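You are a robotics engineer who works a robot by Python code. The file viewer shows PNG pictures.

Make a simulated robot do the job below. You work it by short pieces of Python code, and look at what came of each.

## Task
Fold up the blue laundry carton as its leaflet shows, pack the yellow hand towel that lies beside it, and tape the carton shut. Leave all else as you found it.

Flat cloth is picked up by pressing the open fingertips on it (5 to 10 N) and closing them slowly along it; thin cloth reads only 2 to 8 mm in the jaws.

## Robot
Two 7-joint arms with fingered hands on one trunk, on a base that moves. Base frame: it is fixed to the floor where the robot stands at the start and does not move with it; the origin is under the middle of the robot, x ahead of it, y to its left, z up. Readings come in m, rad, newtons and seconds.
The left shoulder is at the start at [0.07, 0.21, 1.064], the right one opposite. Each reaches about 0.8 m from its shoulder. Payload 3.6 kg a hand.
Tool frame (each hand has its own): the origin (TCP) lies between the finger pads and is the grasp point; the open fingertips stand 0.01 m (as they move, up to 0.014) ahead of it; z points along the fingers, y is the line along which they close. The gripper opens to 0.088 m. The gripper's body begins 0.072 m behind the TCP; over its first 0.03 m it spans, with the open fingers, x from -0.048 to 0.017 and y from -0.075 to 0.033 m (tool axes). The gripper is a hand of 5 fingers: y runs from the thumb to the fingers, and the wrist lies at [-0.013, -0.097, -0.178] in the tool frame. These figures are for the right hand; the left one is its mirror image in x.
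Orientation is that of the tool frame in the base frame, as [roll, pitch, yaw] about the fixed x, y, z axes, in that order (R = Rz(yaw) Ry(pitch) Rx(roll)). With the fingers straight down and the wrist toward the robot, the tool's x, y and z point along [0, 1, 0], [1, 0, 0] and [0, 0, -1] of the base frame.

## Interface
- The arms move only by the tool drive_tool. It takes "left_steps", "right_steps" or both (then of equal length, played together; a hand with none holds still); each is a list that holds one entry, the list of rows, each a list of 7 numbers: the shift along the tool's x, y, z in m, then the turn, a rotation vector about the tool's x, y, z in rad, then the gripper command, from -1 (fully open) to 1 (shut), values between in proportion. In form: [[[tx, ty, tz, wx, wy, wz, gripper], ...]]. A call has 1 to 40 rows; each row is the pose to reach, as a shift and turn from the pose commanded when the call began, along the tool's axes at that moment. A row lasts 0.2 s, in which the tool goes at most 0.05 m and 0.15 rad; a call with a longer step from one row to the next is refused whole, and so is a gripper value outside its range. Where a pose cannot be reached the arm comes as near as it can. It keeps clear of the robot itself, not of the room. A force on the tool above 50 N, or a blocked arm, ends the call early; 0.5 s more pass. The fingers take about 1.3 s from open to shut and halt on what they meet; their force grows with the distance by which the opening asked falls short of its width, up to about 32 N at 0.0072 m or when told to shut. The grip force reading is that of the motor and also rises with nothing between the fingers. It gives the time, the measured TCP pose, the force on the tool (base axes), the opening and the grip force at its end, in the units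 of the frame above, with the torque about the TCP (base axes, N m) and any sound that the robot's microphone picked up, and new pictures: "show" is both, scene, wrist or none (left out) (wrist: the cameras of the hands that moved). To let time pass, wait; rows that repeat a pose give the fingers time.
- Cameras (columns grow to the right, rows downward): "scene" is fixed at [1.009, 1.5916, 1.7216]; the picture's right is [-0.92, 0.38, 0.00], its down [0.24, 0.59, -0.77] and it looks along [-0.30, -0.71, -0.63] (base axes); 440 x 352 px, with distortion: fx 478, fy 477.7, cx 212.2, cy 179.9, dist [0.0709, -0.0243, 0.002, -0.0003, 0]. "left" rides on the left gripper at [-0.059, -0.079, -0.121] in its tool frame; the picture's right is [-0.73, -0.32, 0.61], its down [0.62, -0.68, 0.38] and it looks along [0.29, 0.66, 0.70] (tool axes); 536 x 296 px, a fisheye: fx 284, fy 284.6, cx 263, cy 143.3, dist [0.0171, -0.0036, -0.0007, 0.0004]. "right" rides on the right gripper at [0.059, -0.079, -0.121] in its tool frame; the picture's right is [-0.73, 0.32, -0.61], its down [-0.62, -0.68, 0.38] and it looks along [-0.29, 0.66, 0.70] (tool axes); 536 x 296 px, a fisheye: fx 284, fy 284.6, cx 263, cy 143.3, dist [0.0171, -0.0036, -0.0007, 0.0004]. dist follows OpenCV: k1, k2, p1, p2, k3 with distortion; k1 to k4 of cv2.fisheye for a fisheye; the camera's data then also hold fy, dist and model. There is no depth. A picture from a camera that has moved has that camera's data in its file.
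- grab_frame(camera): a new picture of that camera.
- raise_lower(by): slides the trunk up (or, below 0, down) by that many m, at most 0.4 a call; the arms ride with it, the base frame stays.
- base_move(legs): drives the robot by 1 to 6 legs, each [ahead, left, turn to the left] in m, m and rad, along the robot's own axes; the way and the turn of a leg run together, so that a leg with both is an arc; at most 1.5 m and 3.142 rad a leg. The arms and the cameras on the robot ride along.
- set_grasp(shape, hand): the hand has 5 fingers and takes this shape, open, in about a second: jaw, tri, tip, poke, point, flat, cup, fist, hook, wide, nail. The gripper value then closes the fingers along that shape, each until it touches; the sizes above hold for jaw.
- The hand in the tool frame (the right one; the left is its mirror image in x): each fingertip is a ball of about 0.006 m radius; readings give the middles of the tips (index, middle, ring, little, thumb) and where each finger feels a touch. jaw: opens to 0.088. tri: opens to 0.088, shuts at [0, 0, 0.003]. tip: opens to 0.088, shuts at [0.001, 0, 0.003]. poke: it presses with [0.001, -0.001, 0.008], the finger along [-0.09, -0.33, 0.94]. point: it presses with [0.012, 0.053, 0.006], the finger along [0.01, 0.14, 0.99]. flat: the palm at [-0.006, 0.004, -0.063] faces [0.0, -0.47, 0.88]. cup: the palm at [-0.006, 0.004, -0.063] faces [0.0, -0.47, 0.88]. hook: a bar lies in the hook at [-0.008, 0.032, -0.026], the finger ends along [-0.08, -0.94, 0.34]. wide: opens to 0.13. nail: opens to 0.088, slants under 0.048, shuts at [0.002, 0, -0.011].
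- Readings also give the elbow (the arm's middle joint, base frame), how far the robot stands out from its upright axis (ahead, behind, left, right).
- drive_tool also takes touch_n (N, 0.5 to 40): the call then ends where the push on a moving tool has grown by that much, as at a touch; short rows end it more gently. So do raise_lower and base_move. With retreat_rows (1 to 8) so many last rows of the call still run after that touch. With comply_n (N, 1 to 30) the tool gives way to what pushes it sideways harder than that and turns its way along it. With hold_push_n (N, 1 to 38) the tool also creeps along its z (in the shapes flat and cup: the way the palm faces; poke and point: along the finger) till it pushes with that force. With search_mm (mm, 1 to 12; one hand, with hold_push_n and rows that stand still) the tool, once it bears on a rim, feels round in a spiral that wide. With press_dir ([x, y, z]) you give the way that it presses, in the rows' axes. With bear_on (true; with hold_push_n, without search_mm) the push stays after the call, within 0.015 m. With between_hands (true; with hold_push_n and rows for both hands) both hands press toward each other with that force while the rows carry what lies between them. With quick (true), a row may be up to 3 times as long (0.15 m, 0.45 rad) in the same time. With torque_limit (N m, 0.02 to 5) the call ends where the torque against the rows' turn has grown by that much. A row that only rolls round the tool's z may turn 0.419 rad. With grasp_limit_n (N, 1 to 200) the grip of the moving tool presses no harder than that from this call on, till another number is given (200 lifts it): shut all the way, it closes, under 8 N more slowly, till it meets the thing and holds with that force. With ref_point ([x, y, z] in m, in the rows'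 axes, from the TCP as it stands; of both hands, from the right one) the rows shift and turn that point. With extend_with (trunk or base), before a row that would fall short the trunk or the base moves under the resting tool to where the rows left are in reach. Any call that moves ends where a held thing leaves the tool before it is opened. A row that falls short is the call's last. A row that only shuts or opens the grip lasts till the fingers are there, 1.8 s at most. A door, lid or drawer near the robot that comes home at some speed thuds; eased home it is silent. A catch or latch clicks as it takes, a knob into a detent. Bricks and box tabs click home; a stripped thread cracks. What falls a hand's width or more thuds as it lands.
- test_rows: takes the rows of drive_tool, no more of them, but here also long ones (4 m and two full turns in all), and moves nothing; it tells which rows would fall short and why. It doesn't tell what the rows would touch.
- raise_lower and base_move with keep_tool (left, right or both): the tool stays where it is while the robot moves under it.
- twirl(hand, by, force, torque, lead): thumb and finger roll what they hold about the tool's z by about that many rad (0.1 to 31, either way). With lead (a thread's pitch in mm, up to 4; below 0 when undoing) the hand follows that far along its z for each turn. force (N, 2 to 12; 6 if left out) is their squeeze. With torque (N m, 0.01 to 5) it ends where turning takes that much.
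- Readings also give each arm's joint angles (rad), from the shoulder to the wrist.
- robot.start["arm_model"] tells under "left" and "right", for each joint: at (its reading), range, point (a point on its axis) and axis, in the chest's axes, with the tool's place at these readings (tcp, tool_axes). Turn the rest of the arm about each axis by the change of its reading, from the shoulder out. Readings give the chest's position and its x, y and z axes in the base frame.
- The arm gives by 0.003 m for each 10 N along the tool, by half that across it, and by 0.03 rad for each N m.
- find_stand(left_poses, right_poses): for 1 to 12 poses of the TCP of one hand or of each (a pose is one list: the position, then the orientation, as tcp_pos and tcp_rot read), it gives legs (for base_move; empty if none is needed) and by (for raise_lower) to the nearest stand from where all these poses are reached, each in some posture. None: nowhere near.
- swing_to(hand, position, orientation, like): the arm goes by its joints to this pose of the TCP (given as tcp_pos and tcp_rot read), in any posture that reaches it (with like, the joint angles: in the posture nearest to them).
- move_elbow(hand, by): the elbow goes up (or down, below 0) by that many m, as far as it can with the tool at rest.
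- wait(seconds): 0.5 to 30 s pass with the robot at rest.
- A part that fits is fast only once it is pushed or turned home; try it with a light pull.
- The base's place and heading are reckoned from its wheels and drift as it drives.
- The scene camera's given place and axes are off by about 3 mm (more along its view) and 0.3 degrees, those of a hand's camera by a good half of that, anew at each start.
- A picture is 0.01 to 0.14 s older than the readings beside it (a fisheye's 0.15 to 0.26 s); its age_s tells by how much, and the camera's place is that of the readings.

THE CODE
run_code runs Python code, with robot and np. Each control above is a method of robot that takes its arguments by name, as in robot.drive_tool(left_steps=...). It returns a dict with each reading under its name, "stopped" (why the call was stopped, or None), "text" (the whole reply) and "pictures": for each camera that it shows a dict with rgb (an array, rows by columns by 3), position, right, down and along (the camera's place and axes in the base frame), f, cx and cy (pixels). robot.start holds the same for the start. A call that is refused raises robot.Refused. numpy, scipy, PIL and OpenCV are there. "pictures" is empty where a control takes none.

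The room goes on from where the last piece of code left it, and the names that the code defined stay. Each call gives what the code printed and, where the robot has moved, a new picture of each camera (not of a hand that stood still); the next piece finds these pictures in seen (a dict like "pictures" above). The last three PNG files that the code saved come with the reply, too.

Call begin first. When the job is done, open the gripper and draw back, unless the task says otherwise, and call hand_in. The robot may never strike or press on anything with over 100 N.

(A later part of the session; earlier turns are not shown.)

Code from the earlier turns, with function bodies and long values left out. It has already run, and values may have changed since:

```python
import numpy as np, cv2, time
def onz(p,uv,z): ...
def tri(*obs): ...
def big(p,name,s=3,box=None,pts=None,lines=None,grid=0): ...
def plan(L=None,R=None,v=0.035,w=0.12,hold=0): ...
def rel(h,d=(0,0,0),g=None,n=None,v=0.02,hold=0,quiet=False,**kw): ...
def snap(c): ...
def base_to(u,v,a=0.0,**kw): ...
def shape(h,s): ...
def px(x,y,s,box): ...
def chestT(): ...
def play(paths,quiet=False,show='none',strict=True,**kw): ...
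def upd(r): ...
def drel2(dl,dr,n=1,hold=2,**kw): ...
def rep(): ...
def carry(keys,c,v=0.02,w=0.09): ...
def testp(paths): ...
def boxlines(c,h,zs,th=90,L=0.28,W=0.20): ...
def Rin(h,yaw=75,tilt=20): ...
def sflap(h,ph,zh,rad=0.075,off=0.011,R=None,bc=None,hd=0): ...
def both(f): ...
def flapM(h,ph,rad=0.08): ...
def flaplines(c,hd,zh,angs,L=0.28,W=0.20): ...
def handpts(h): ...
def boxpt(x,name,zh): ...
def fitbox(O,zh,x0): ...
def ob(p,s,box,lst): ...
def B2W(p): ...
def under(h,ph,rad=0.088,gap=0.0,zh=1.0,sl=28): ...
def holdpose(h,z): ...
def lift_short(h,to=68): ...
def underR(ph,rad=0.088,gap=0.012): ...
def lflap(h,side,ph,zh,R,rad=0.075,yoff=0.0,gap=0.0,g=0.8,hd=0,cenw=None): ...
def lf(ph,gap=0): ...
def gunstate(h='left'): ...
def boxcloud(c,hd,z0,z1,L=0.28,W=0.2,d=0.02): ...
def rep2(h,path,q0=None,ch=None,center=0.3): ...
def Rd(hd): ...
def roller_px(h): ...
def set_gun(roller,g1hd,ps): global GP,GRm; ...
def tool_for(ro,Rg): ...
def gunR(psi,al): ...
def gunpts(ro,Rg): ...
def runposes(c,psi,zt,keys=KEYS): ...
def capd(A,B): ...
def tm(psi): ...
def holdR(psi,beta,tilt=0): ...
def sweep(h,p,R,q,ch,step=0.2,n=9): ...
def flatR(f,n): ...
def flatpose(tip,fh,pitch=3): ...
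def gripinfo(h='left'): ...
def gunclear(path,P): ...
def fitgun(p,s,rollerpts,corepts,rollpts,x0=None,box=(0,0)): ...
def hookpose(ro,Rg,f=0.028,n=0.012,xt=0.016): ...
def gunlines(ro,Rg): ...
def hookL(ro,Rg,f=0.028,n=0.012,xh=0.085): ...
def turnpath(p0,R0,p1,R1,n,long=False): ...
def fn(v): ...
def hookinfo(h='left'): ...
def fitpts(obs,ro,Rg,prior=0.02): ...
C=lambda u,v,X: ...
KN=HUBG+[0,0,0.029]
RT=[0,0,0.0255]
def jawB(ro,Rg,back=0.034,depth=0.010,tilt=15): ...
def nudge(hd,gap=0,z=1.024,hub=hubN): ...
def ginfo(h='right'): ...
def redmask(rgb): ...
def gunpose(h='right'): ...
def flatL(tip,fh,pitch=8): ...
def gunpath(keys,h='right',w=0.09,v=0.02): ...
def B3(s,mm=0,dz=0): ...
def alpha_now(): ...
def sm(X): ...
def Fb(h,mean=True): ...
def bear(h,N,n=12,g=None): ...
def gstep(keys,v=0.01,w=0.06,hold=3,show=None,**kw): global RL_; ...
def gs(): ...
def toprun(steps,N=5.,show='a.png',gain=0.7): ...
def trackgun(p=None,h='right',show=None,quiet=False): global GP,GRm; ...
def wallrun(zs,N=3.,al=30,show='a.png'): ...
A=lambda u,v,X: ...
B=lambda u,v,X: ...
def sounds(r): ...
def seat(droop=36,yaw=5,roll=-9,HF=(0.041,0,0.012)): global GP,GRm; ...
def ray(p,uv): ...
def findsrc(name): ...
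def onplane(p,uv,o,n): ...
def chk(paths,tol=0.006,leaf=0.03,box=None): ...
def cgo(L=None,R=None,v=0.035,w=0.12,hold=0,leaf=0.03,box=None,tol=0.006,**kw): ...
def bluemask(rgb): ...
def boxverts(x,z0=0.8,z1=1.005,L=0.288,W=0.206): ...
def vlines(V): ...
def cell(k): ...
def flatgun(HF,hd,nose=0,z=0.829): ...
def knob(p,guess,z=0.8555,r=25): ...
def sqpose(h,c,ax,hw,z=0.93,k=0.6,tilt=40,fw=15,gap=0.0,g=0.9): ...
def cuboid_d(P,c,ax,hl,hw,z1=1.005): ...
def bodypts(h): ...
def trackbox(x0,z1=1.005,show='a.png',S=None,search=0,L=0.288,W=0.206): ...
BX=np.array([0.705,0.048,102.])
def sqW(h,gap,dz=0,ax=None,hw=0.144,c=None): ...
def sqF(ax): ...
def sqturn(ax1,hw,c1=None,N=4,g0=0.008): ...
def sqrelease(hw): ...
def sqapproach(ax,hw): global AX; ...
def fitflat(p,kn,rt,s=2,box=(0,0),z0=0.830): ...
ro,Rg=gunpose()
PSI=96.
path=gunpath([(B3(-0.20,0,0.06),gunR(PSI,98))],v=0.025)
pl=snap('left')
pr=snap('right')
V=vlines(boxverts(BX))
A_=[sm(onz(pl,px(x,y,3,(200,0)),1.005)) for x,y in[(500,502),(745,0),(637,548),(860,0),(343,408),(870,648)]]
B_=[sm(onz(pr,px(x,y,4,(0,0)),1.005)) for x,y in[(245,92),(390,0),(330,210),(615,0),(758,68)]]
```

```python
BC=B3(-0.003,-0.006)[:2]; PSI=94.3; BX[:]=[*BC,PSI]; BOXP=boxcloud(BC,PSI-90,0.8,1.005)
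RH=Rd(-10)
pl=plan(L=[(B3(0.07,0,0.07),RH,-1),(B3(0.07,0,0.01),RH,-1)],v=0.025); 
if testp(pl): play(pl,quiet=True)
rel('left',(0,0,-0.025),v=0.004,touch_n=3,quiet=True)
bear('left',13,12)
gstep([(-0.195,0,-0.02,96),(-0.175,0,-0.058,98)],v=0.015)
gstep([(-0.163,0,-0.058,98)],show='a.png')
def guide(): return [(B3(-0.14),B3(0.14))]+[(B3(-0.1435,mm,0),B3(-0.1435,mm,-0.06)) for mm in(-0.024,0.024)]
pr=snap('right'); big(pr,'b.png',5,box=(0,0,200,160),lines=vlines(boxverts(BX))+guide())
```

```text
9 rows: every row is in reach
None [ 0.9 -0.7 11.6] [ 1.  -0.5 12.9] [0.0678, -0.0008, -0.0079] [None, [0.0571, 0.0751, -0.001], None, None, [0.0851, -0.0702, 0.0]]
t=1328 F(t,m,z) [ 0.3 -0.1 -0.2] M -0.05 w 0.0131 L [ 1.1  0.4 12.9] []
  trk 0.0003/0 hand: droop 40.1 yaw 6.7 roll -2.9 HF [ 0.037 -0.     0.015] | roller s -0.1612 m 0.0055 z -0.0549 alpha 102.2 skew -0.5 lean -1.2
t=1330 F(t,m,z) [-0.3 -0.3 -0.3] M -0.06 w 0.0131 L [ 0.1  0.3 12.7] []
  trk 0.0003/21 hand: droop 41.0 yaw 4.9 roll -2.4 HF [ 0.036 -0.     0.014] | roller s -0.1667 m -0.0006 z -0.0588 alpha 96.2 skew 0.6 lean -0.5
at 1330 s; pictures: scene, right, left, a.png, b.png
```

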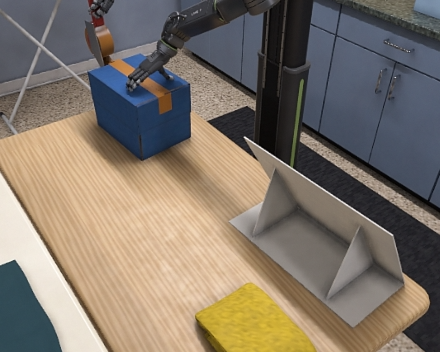

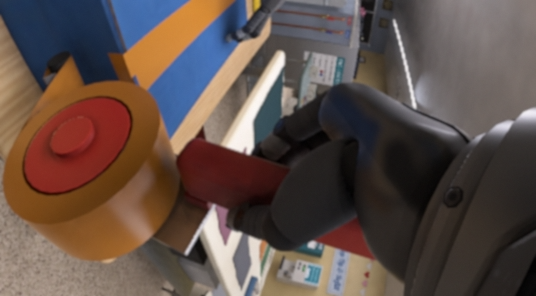

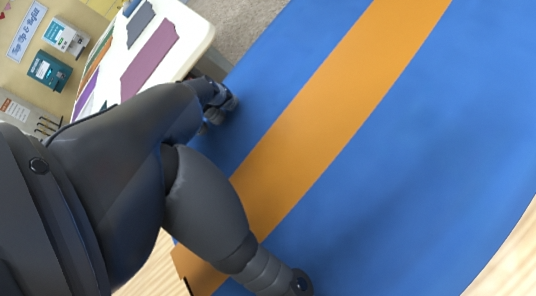

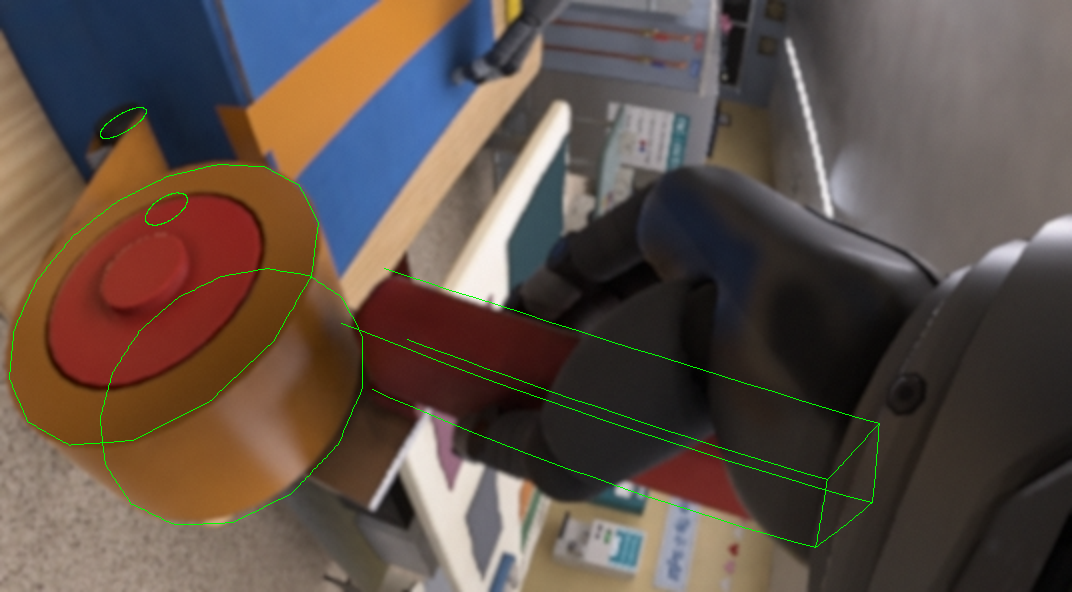

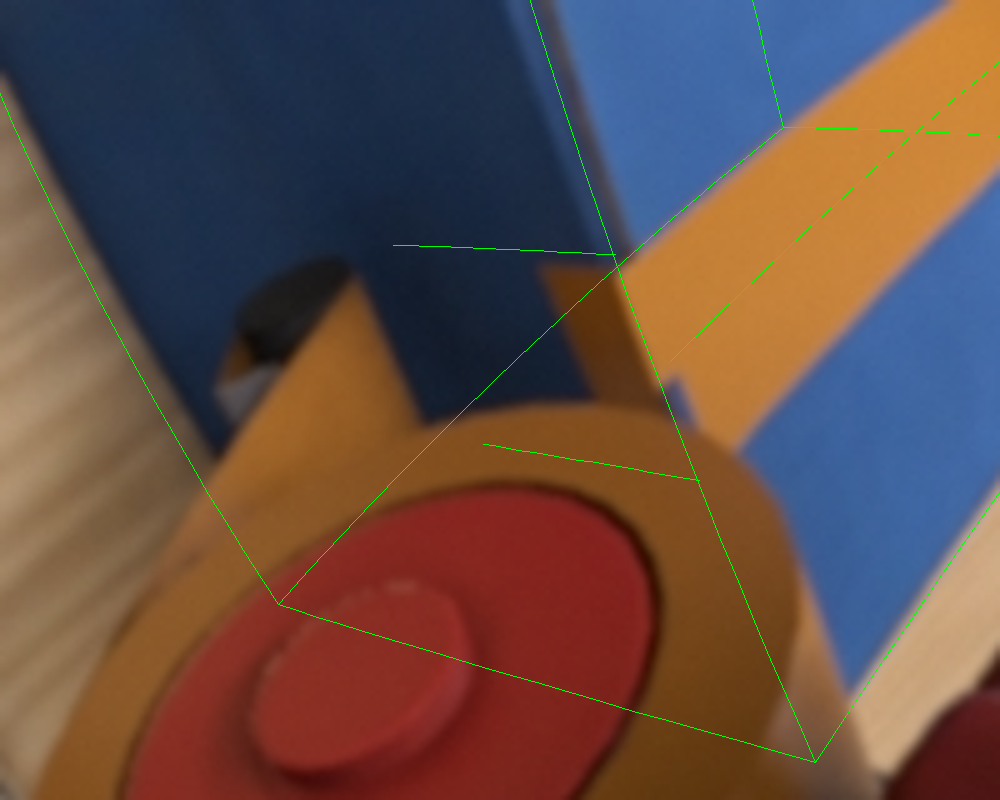

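```python
src=findsrc('trackgun')[-1][1]
old="""    ok=np.abs(redge(*unpack(f.x)))<0.002
    if ok.sum()>=8: f=least_squares(res,f.x,args=(ok,),loss='soft_l1',f_scale=0.001)
"""
new="""    e_=redge(*unpack(f.x)); best_=max(e_,key=lambda v:(np.abs(e_-v)<0.0012).sum()-300*abs(v)); ok=(np.abs(e_-best_)<0.0015)&(abs(best_)<0.008)
    if ok.sum()>=8:
        f=least_squares(res,f.x,args=(ok,),loss='soft_l1',f_scale=0.001); ok2=np.abs(redge(*unpack(f.x)))<0.001
        if ok2.sum()>=8: ok=ok2; f=least_squares(res,f.x,args=(ok,),loss='soft_l1',f_scale=0.001)
"""
assert old in src; TRKSRC=src.replace(old,new); exec(TRKSRC)
for i in range(3): trackgun()
for k in range(5):
    gstep([(-0.146,0,-0.058,98)],v=0.004,show='a.png')
    if Fb('right')[0]<-3.2: break
pr=snap('right'); big(pr,'b.png',6,box=(0,0,160,150))
```

```text
trk 0.0003/22 hand: droop 40.8 yaw 4.7 roll -2.5 HF [ 0.036 -0.     0.015] | roller s -0.1669 m -0.0009 z -0.0592 alpha 96.0 skew 0.5 lean -0.3
  trk 0.0003/22 hand: droop 40.8 yaw 4.7 roll -2.4 HF [ 0.036 -0.     0.015] | roller s -0.1670 m -0.0009 z -0.0592 alpha 96.0 skew 0.6 lean -0.3
  trk 0.0003/22 hand: droop 40.9 yaw 4.7 roll -2.3 HF [ 0.036 -0.     0.014] | roller s -0.1670 m -0.0007 z -0.0590 alpha 96.0 skew 0.7 lean -0.4
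t=1332 F(t,m,z) [-1.4  0.2 -0.1] M 0.21 w 0.0133 L [ 0.3  0.1 12.6] []
  trk 0.0003/26 hand: droop 40.6 yaw 3.2 roll -4.6 HF [ 0.037 -0.003  0.015] | roller s -0.1541 m -0.0014 z -0.0600 alpha 96.4 skew -2.0 lean 0.0
t=1334 F(t,m,z) [-2.3 -0.1  0.1] M 0.35 w 0.0129 L [ 0.8  0.3 12.3] []
  trk 0.0004/26 hand: droop 40.2 yaw 1.2 roll -6.8 HF [ 0.037 -0.002  0.016] | roller s -0.1520 m -0.0024 z -0.0598 alpha 95.5 skew -2.3 lean 0.3
t=1335 F(t,m,z) [-2.6  0.3 -0.3] M 0.47 w 0.0118 L [ 1.3 -0.3 12.6] []
  trk 0.0004/27 hand: droop 39.0 yaw -0.9 roll -10.6 HF [ 0.038 -0.005  0.018] | roller s -0.1537 m -0.0051 z -0.0617 alpha 96.1 skew -4.1 lean 0.9
t=1336 F(t,m,z) [-2.9  0.2 -0.2] M 0.58 w 0.0119 L [ 1.4  0.2 12.4] []
  trk 0.0004/27 hand: droop 38.6 yaw -2.7 roll -13.5 HF [ 0.038 -0.006  0.015] | roller s -0.1530 m -0.0071 z -0.0587 alpha 96.1 skew -2.8 lean 0.5
t=1338 F(t,m,z) [-3.8 -0.3  0.1] M 0.63 w 0.0118 L [ 0.7 -0.2 12.8] []
  trk 0.0004/27 hand: droop 37.9 yaw -4.3 roll -14.9 HF [ 0.037 -0.008  0.013] | roller s -0.1533 m -0.0045 z -0.0594 alpha 96.1 skew -1.5 lean 1.0
at 1338 s; pictures: scene, right, a.png, b.png
```

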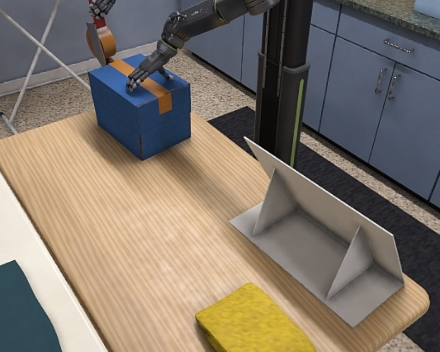

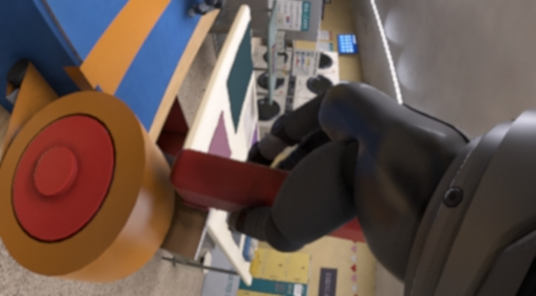

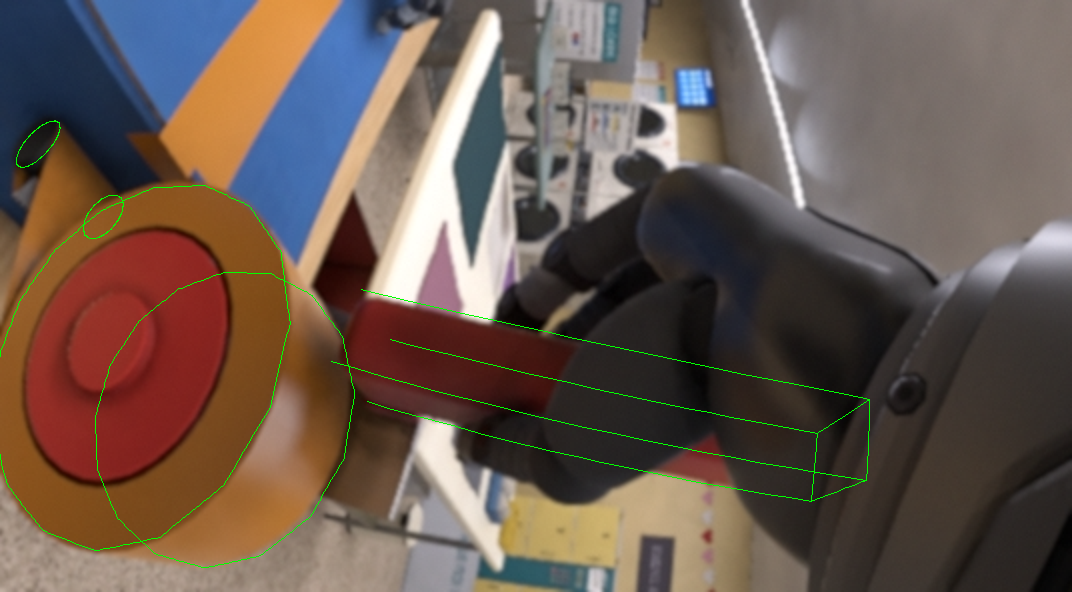

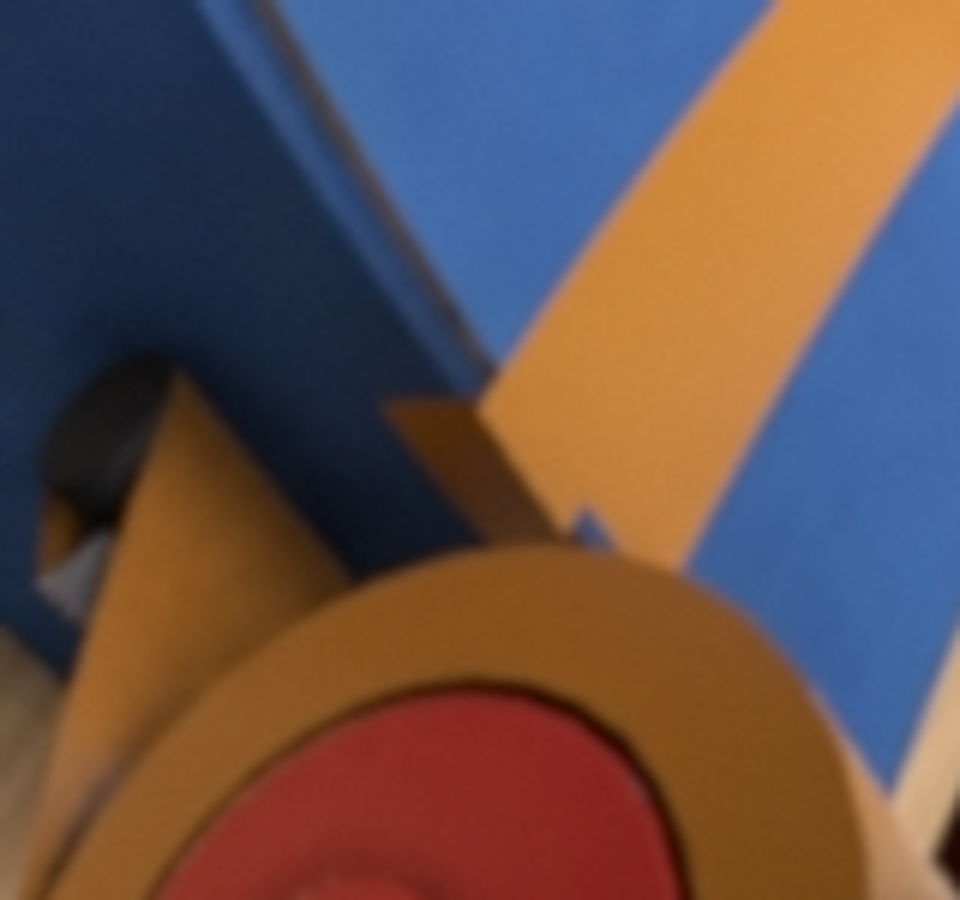

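```python
def upwall(zs,N=4.2,al=97):
    for z_ in zs:
        s_=gs()[0]; Ft=-Fb('right')[0]
        gstep([(s_+float(np.clip((N-Ft)*0.005,-0.008,0.007)),0.5*gs()[1],z_,al)],v=0.004,w=0.04,show='a.png'); sounds(RL_) if False else None
        if -Fb('right')[0]>7: print('CHECK'); break
upwall([-0.058,-0.050,-0.040])
pr=snap('right'); big(pr,'b.png',6,box=(0,0,160,150))
```

```text
t=1339 F(t,m,z) [-4.3 -0.1 -0.3] M 0.75 w 0.0118 L [ 0.9 -0.6 13.1] []
  trk 0.0005/27 hand: droop 37.6 yaw -5.0 roll -15.9 HF [ 0.037 -0.008  0.013] | roller s -0.1532 m -0.0036 z -0.0582 alpha 96.3 skew -1.4 lean 0.4
t=1340 F(t,m,z) [-4.   0.6 -0.1] M 0.78 w 0.0121 L [ 1.9 -0.4 12.8] []
  trk 0.0005/27 hand: droop 37.0 yaw -4.9 roll -16.3 HF [ 0.04  -0.009  0.011] | roller s -0.1530 m -0.0037 z -0.0512 alpha 97.2 skew -0.5 lean 0.1
t=1341 F(t,m,z) [-4.3  0.5 -0.5] M 0.74 w 0.0121 L [ 1.2  0.  13.7] ['heard: rip']
  trk 0.0006/27 hand: droop 36.8 yaw -5.3 roll -16.2 HF [ 0.039 -0.008  0.014] | roller s -0.1536 m -0.0044 z -0.0408 alpha 96.8 skew 0.2 lean 0.4
at 1341 s; pictures: scene, right, a.png, b.png
```

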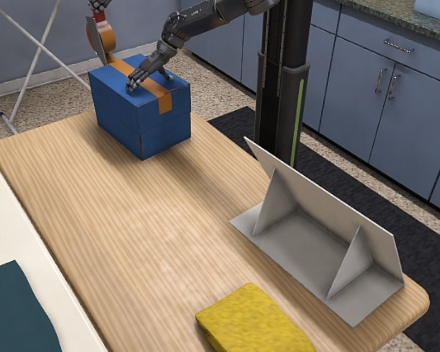

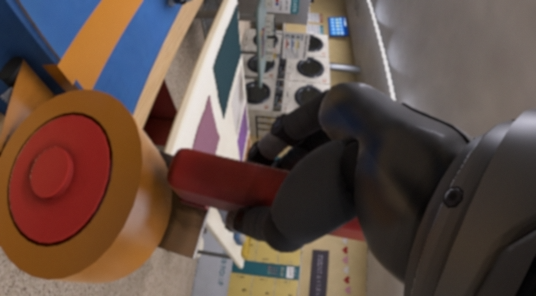

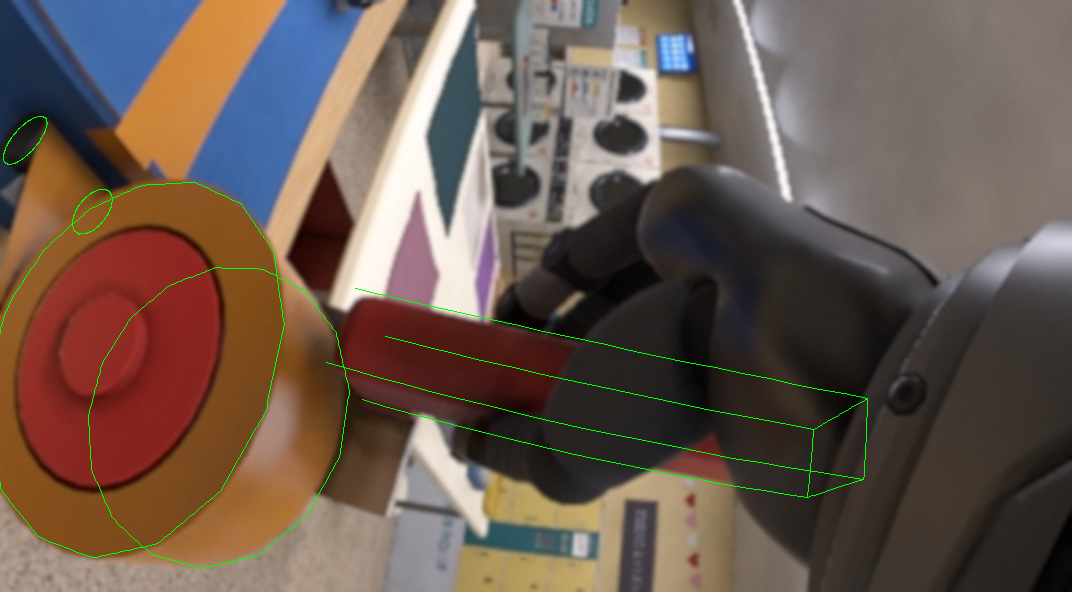

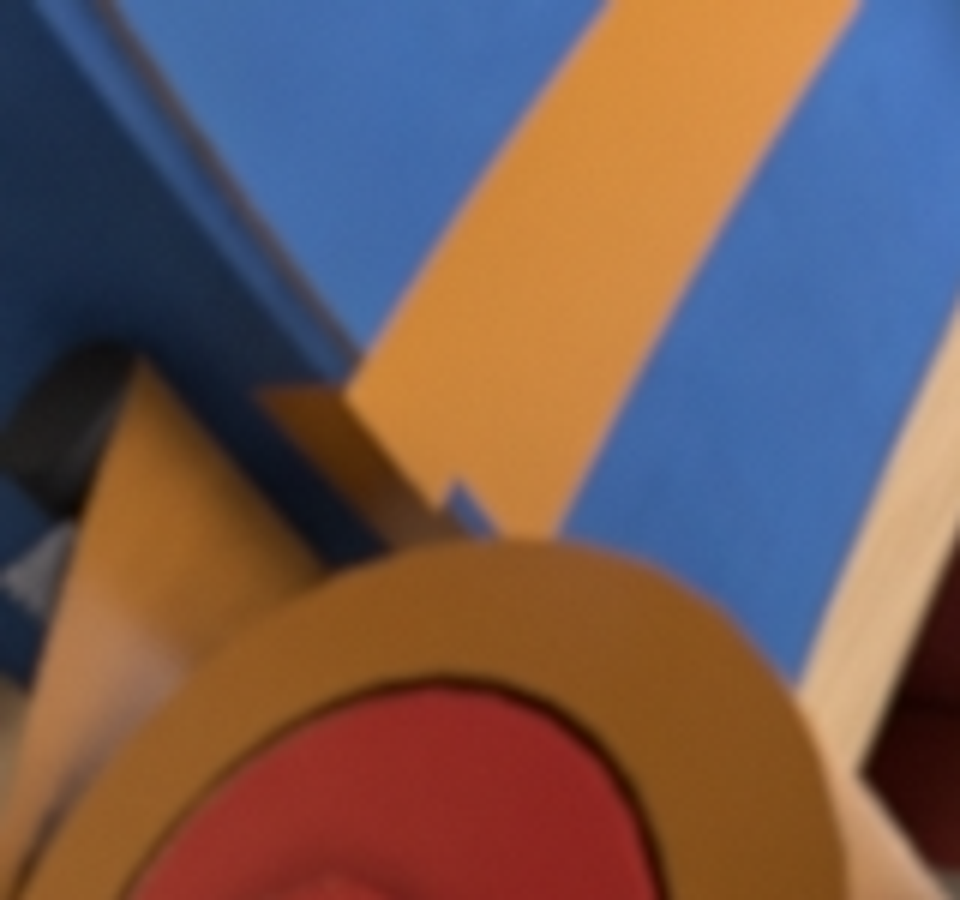

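```python
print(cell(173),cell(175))
upwall([-0.028,-0.016,-0.006],N=4.0)
for k in range(6):
    if -Fb('right')[0]<1.5: break
    gstep([(gs()[0]-0.007,0.5*gs()[1],-0.004,97)],v=0.004,w=0.04,show='a.png')
```

```text
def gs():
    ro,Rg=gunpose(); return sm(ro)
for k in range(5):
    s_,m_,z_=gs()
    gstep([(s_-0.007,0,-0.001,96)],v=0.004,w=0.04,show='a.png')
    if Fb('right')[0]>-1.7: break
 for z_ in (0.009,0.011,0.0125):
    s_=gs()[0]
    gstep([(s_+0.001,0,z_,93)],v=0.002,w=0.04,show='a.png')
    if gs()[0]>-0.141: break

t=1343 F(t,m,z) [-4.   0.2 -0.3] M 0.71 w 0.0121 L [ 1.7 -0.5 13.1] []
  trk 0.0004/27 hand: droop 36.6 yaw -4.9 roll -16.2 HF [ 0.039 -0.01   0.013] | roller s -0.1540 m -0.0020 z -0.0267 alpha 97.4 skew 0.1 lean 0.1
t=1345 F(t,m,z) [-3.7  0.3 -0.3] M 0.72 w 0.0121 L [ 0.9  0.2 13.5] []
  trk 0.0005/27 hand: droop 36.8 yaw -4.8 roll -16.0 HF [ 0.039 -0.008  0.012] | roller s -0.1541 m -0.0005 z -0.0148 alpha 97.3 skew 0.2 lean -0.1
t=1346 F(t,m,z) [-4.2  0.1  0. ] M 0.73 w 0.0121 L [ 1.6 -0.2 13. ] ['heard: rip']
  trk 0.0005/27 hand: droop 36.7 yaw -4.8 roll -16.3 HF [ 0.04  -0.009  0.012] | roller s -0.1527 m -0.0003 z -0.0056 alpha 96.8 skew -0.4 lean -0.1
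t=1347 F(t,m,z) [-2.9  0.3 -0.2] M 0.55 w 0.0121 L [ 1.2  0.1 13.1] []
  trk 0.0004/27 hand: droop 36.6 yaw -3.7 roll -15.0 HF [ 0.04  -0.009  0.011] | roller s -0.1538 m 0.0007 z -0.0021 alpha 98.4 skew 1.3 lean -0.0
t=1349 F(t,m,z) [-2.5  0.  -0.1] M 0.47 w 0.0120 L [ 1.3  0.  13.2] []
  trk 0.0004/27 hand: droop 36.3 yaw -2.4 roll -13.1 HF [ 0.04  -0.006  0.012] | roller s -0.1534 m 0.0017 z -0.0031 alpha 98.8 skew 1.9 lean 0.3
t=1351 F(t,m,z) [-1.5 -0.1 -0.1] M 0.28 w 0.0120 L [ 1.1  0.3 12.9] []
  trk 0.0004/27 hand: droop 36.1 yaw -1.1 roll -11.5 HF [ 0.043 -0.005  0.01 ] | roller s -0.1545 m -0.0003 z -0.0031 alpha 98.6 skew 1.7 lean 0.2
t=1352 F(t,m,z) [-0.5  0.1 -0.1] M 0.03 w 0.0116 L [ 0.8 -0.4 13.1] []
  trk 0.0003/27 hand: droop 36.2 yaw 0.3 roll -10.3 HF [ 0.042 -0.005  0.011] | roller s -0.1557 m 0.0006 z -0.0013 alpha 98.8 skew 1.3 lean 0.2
at 1352 s; pictures: scene, right, a.png
```

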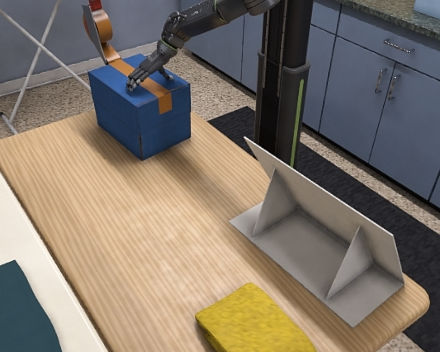

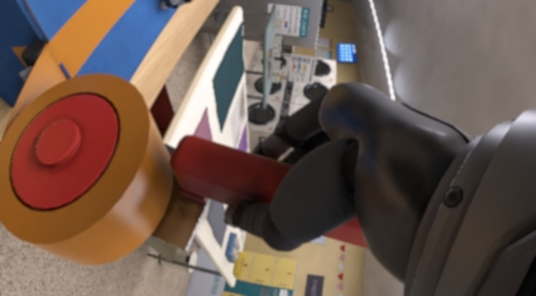

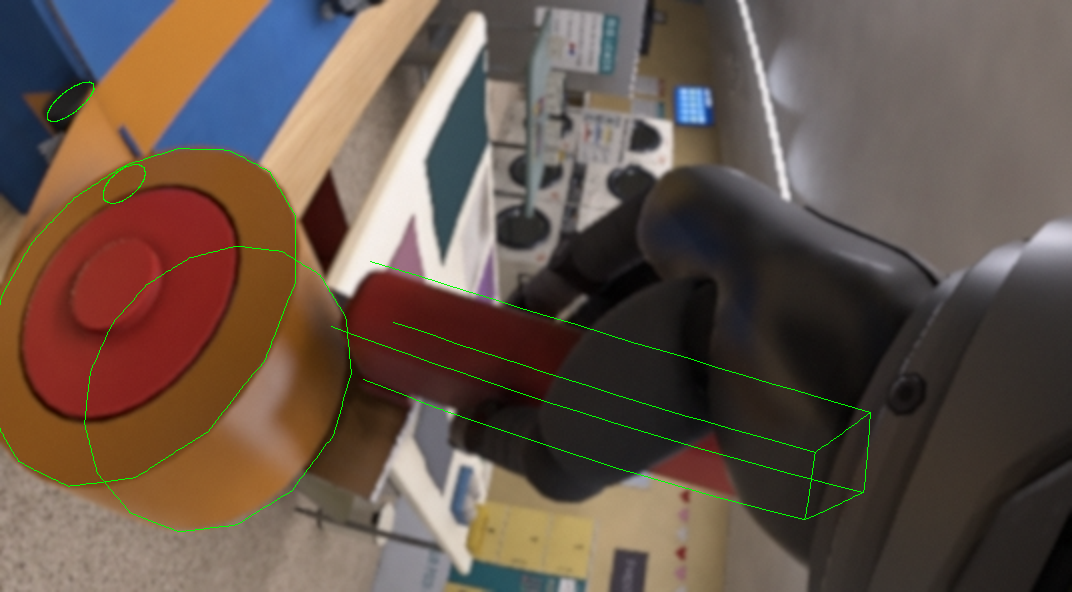

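```python
gstep([(-0.149,0,0.004,96)],v=0.003,w=0.04)
gstep([(-0.147,0,0.007,95)],v=0.003,w=0.04,show='a.png')
for z_ in (0.009,0.011,0.0125):
    gstep([(max(gs()[0]+0.001,-0.147),0,z_,93)],v=0.002,w=0.04,show='a.png')
    if gs()[0]>-0.141: break
```

```text
t=1354 F(t,m,z) [-0.7  0.  -0.1] M -0.01 w 0.0116 L [ 0.8  0.3 12.8] []
  trk 0.0004/27 hand: droop 36.3 yaw -0.2 roll -11.5 HF [ 0.041 -0.005  0.012] | roller s -0.1514 m 0.0018 z 0.0036 alpha 95.4 skew -1.1 lean -0.4
t=1355 F(t,m,z) [ 0.  -0.1  0.3] M -0.04 w 0.0116 L [ 0.7  0.  12.5] []
  trk 0.0005/27 hand: droop 36.6 yaw -0.5 roll -12.0 HF [ 0.04  -0.002  0.012] | roller s -0.1473 m -0.0001 z 0.0062 alpha 94.4 skew -0.6 lean -0.1
t=1356 F(t,m,z) [-0.2 -0.2 -0.2] M -0.03 w 0.0117 L [ 1.   0.  12.8] []
  trk 0.0004/27 hand: droop 36.6 yaw -0.7 roll -13.0 HF [ 0.04  -0.005  0.012] | roller s -0.1467 m 0.0000 z 0.0092 alpha 92.9 skew -1.0 lean -0.2
t=1358 F(t,m,z) [0.1 0.2 0.2] M -0.06 w 0.0117 L [ 1.3  0.2 12.5] []
  trk 0.0004/27 hand: droop 36.6 yaw -0.7 roll -12.8 HF [ 0.042 -0.005  0.009] | roller s -0.1462 m -0.0020 z 0.0110 alpha 92.9 skew 0.2 lean 0.1
t=1359 F(t,m,z) [ 0.3  0.1 -0.2] M -0.09 w 0.0117 L [ 0.8  0.  13.5] []
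  trk 0.0004/27 hand: droop 36.6 yaw -0.8 roll -13.1 HF [ 0.039 -0.004  0.011] | roller s -0.1440 m 0.0011 z 0.0128 alpha 93.1 skew -0.3 lean -0.0
at 1359 s; pictures: scene, right, a.png
```

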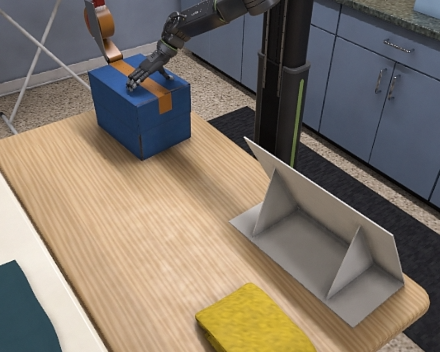

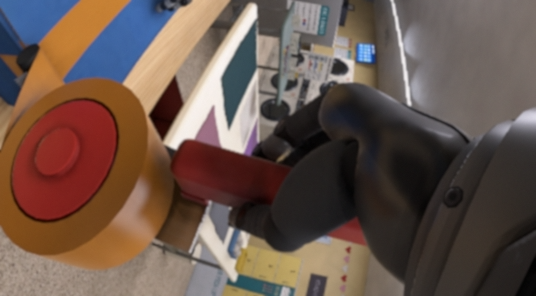

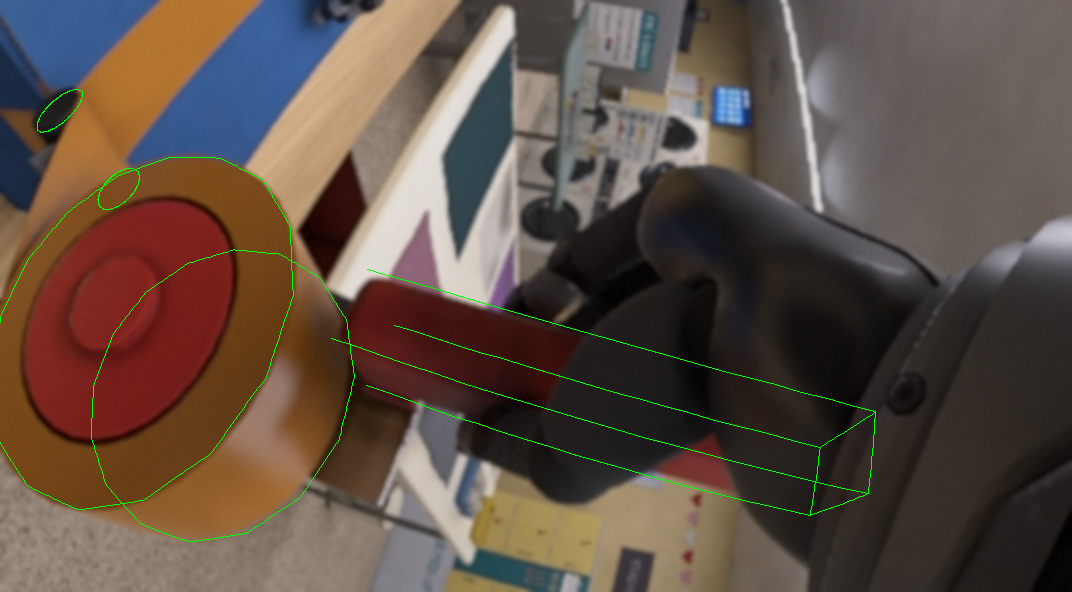

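```python
toprun([(-0.138,92),(-0.133,90),(-0.126,88),(-0.116,88),(-0.102,88),(-0.088,88),(-0.080,88)],N=5.5)
ps=snap('scene'); big(ps,'b.png',8,box=(70,0,205,120))
```

```text
t=1360 F(t,m,z) [-0.6  0.   0.1] M 0.01 w 0.0118 L [ 0.5 -1.  13. ] []
  trk 0.0004/27 hand: droop 36.2 yaw -3.0 roll -15.7 HF [ 0.041 -0.008  0.011] | roller s -0.1476 m -0.0048 z 0.0081 alpha 90.0 skew -2.3 lean 1.1
t=1362 F(t,m,z) [-2.9  0.2  1.4] M 0.43 w 0.0122 L [ 0.9 -0.2 12.5] []
  trk 0.0005/27 hand: droop 36.1 yaw -5.9 roll -18.6 HF [ 0.038 -0.01   0.011] | roller s -0.1477 m -0.0033 z 0.0075 alpha 86.3 skew -3.4 lean 0.9
t=1364 F(t,m,z) [-5.8  0.8  3.1] M 1.09 w 0.0121 L [ 1.9  0.1 12.4] ['heard: rip']
  trk 0.0004/26 hand: droop 35.8 yaw -9.6 roll -21.4 HF [ 0.039 -0.015  0.013] | roller s -0.1477 m -0.0047 z 0.0056 alpha 83.3 skew -2.8 lean 1.5
t=1366 F(t,m,z) [-2.8  0.6  3.7] M 0.20 w 0.0110 L [ 1.9 -0.9 13.1] ['heard: snap']
  trk 0.0000/0 hand: droop -77.4 yaw -14.9 roll -66.1 HF [ 0.018 -0.021 -0.05 ] | roller s -0.1300 m -0.1818 z 0.3079 alpha -96.8 skew -86.9 lean 2.7
CHECK
at 1366 s; pictures: scene, right, a.png, b.png
```

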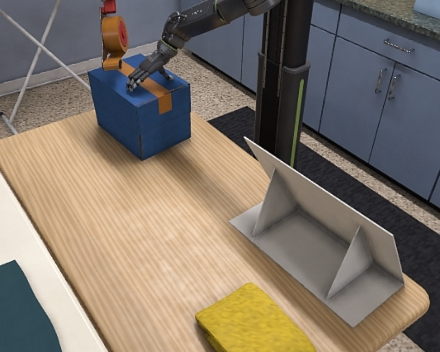

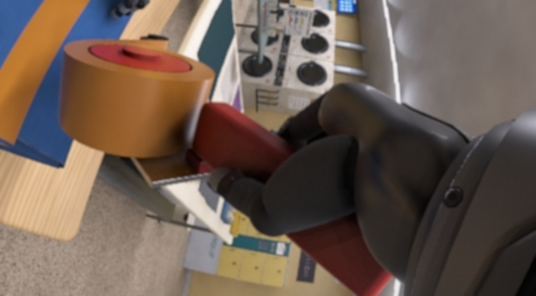

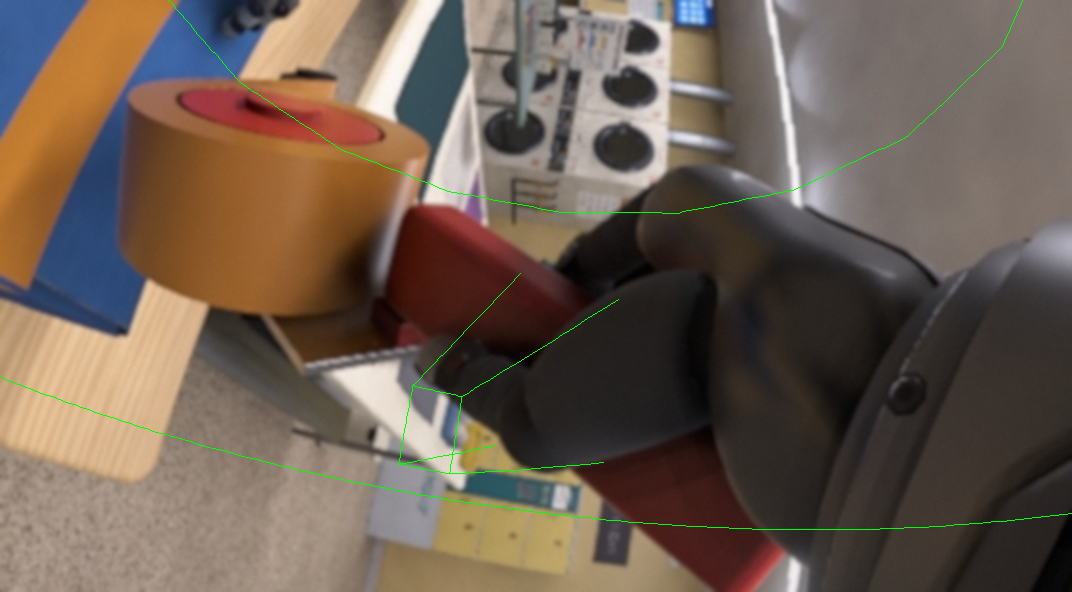

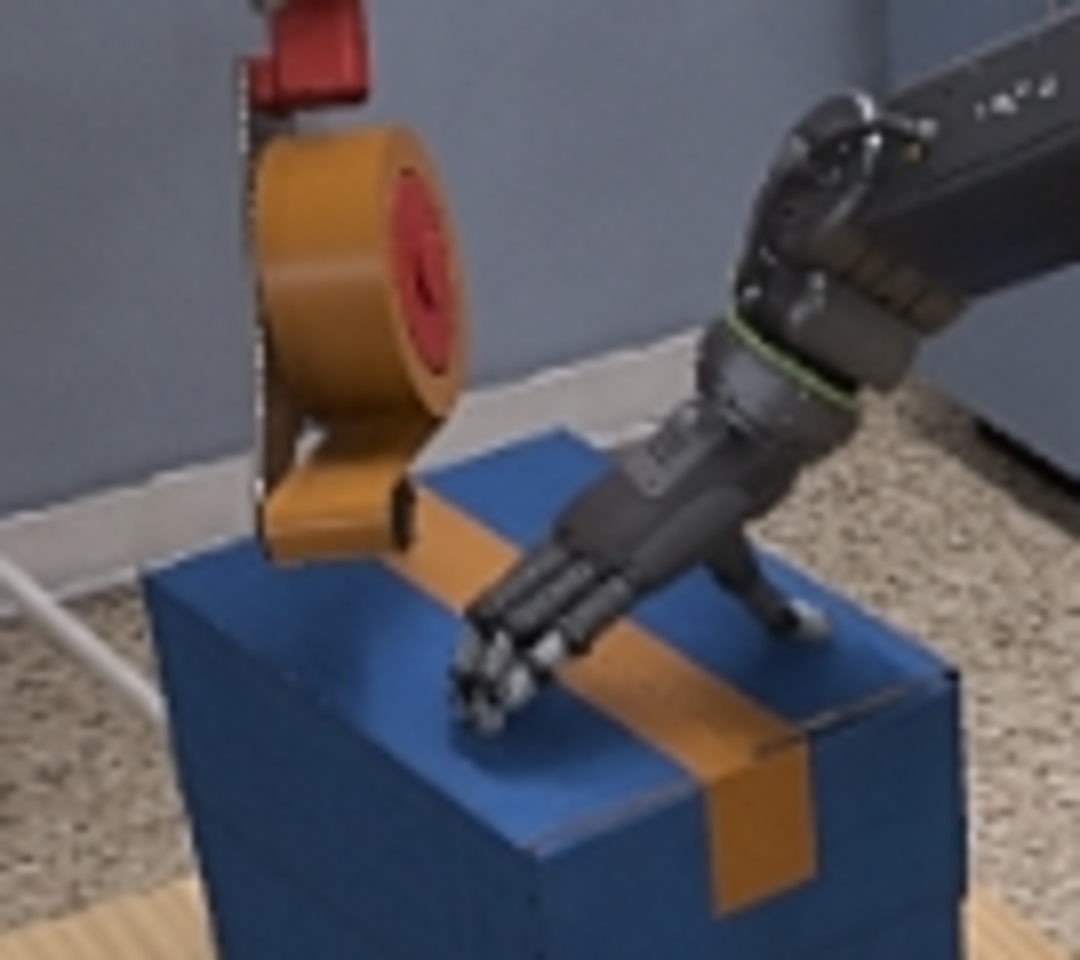

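```python
ginfo(); pr=snap('right'); ps=snap('scene'); pl=snap('left')
A=lambda u,v,X:(pr,px(u,v,2,(0,0)),X); B=lambda u,v,X:(ps,px(u,v,8,(70,0)),X)
print(sm(tri((pr,px(265,103,2,(0,0))),(ps,px(428,283,8,(70,0))))[0]) if False else '')
seat(45,25,10,(0.04,0.005,0.012)); ro,Rg=gunpose()
obs=[A(265,102,KN),A(307,73,RT),B(428,283,KN),B(404,513,RT),B(262,522,[0,0,-0.028]),A(415,207,[-0.163,0.038,0.0155])]
o,R=fitpts(obs,ro,Rg); print(sm(o),R.round(2))
big(pr,'a.png',2,lines=gunlines(o,R)); big(ps,'b.png',8,box=(70,0,205,120),lines=gunlines(o,R)+vlines(boxverts(BX))); big(pl,'c.png',2)
```

```text
w 0.0110 gf 32.0 F [ 0.3  0.5 -4.6] M [-0.2  -0.01 -0.02] 
  touch [[0.004, 0.0126, 0.0033], [-0.0072, 0.0055, -0.0027], None, None, [0.0143, -0.0065, -0.0004]] 
  tips [[0.0032, 0.0153, 0.004], [-0.0084, 0.0055, 0.0002], [-0.0232, 0.0019, -0.0016], [-0.0345, 0.0293, -0.0096], [0.0163, -0.0101, -0.0003]]

res px [4.8, 1.7, 1.9, 1.2, 0.9, 4.0] roller [0.8078 0.0677 1.0719] g1 [ 0.321  0.522 -0.79 ] g3 [-0.776  0.623  0.097]
[0.0024, 0.0919, 0.0669] [[ 0.32 -0.54 -0.78]
 [ 0.52 -0.58  0.62]
 [-0.79 -0.6   0.1 ]]
at 1366 s; pictures: a.png, b.png, c.png
```

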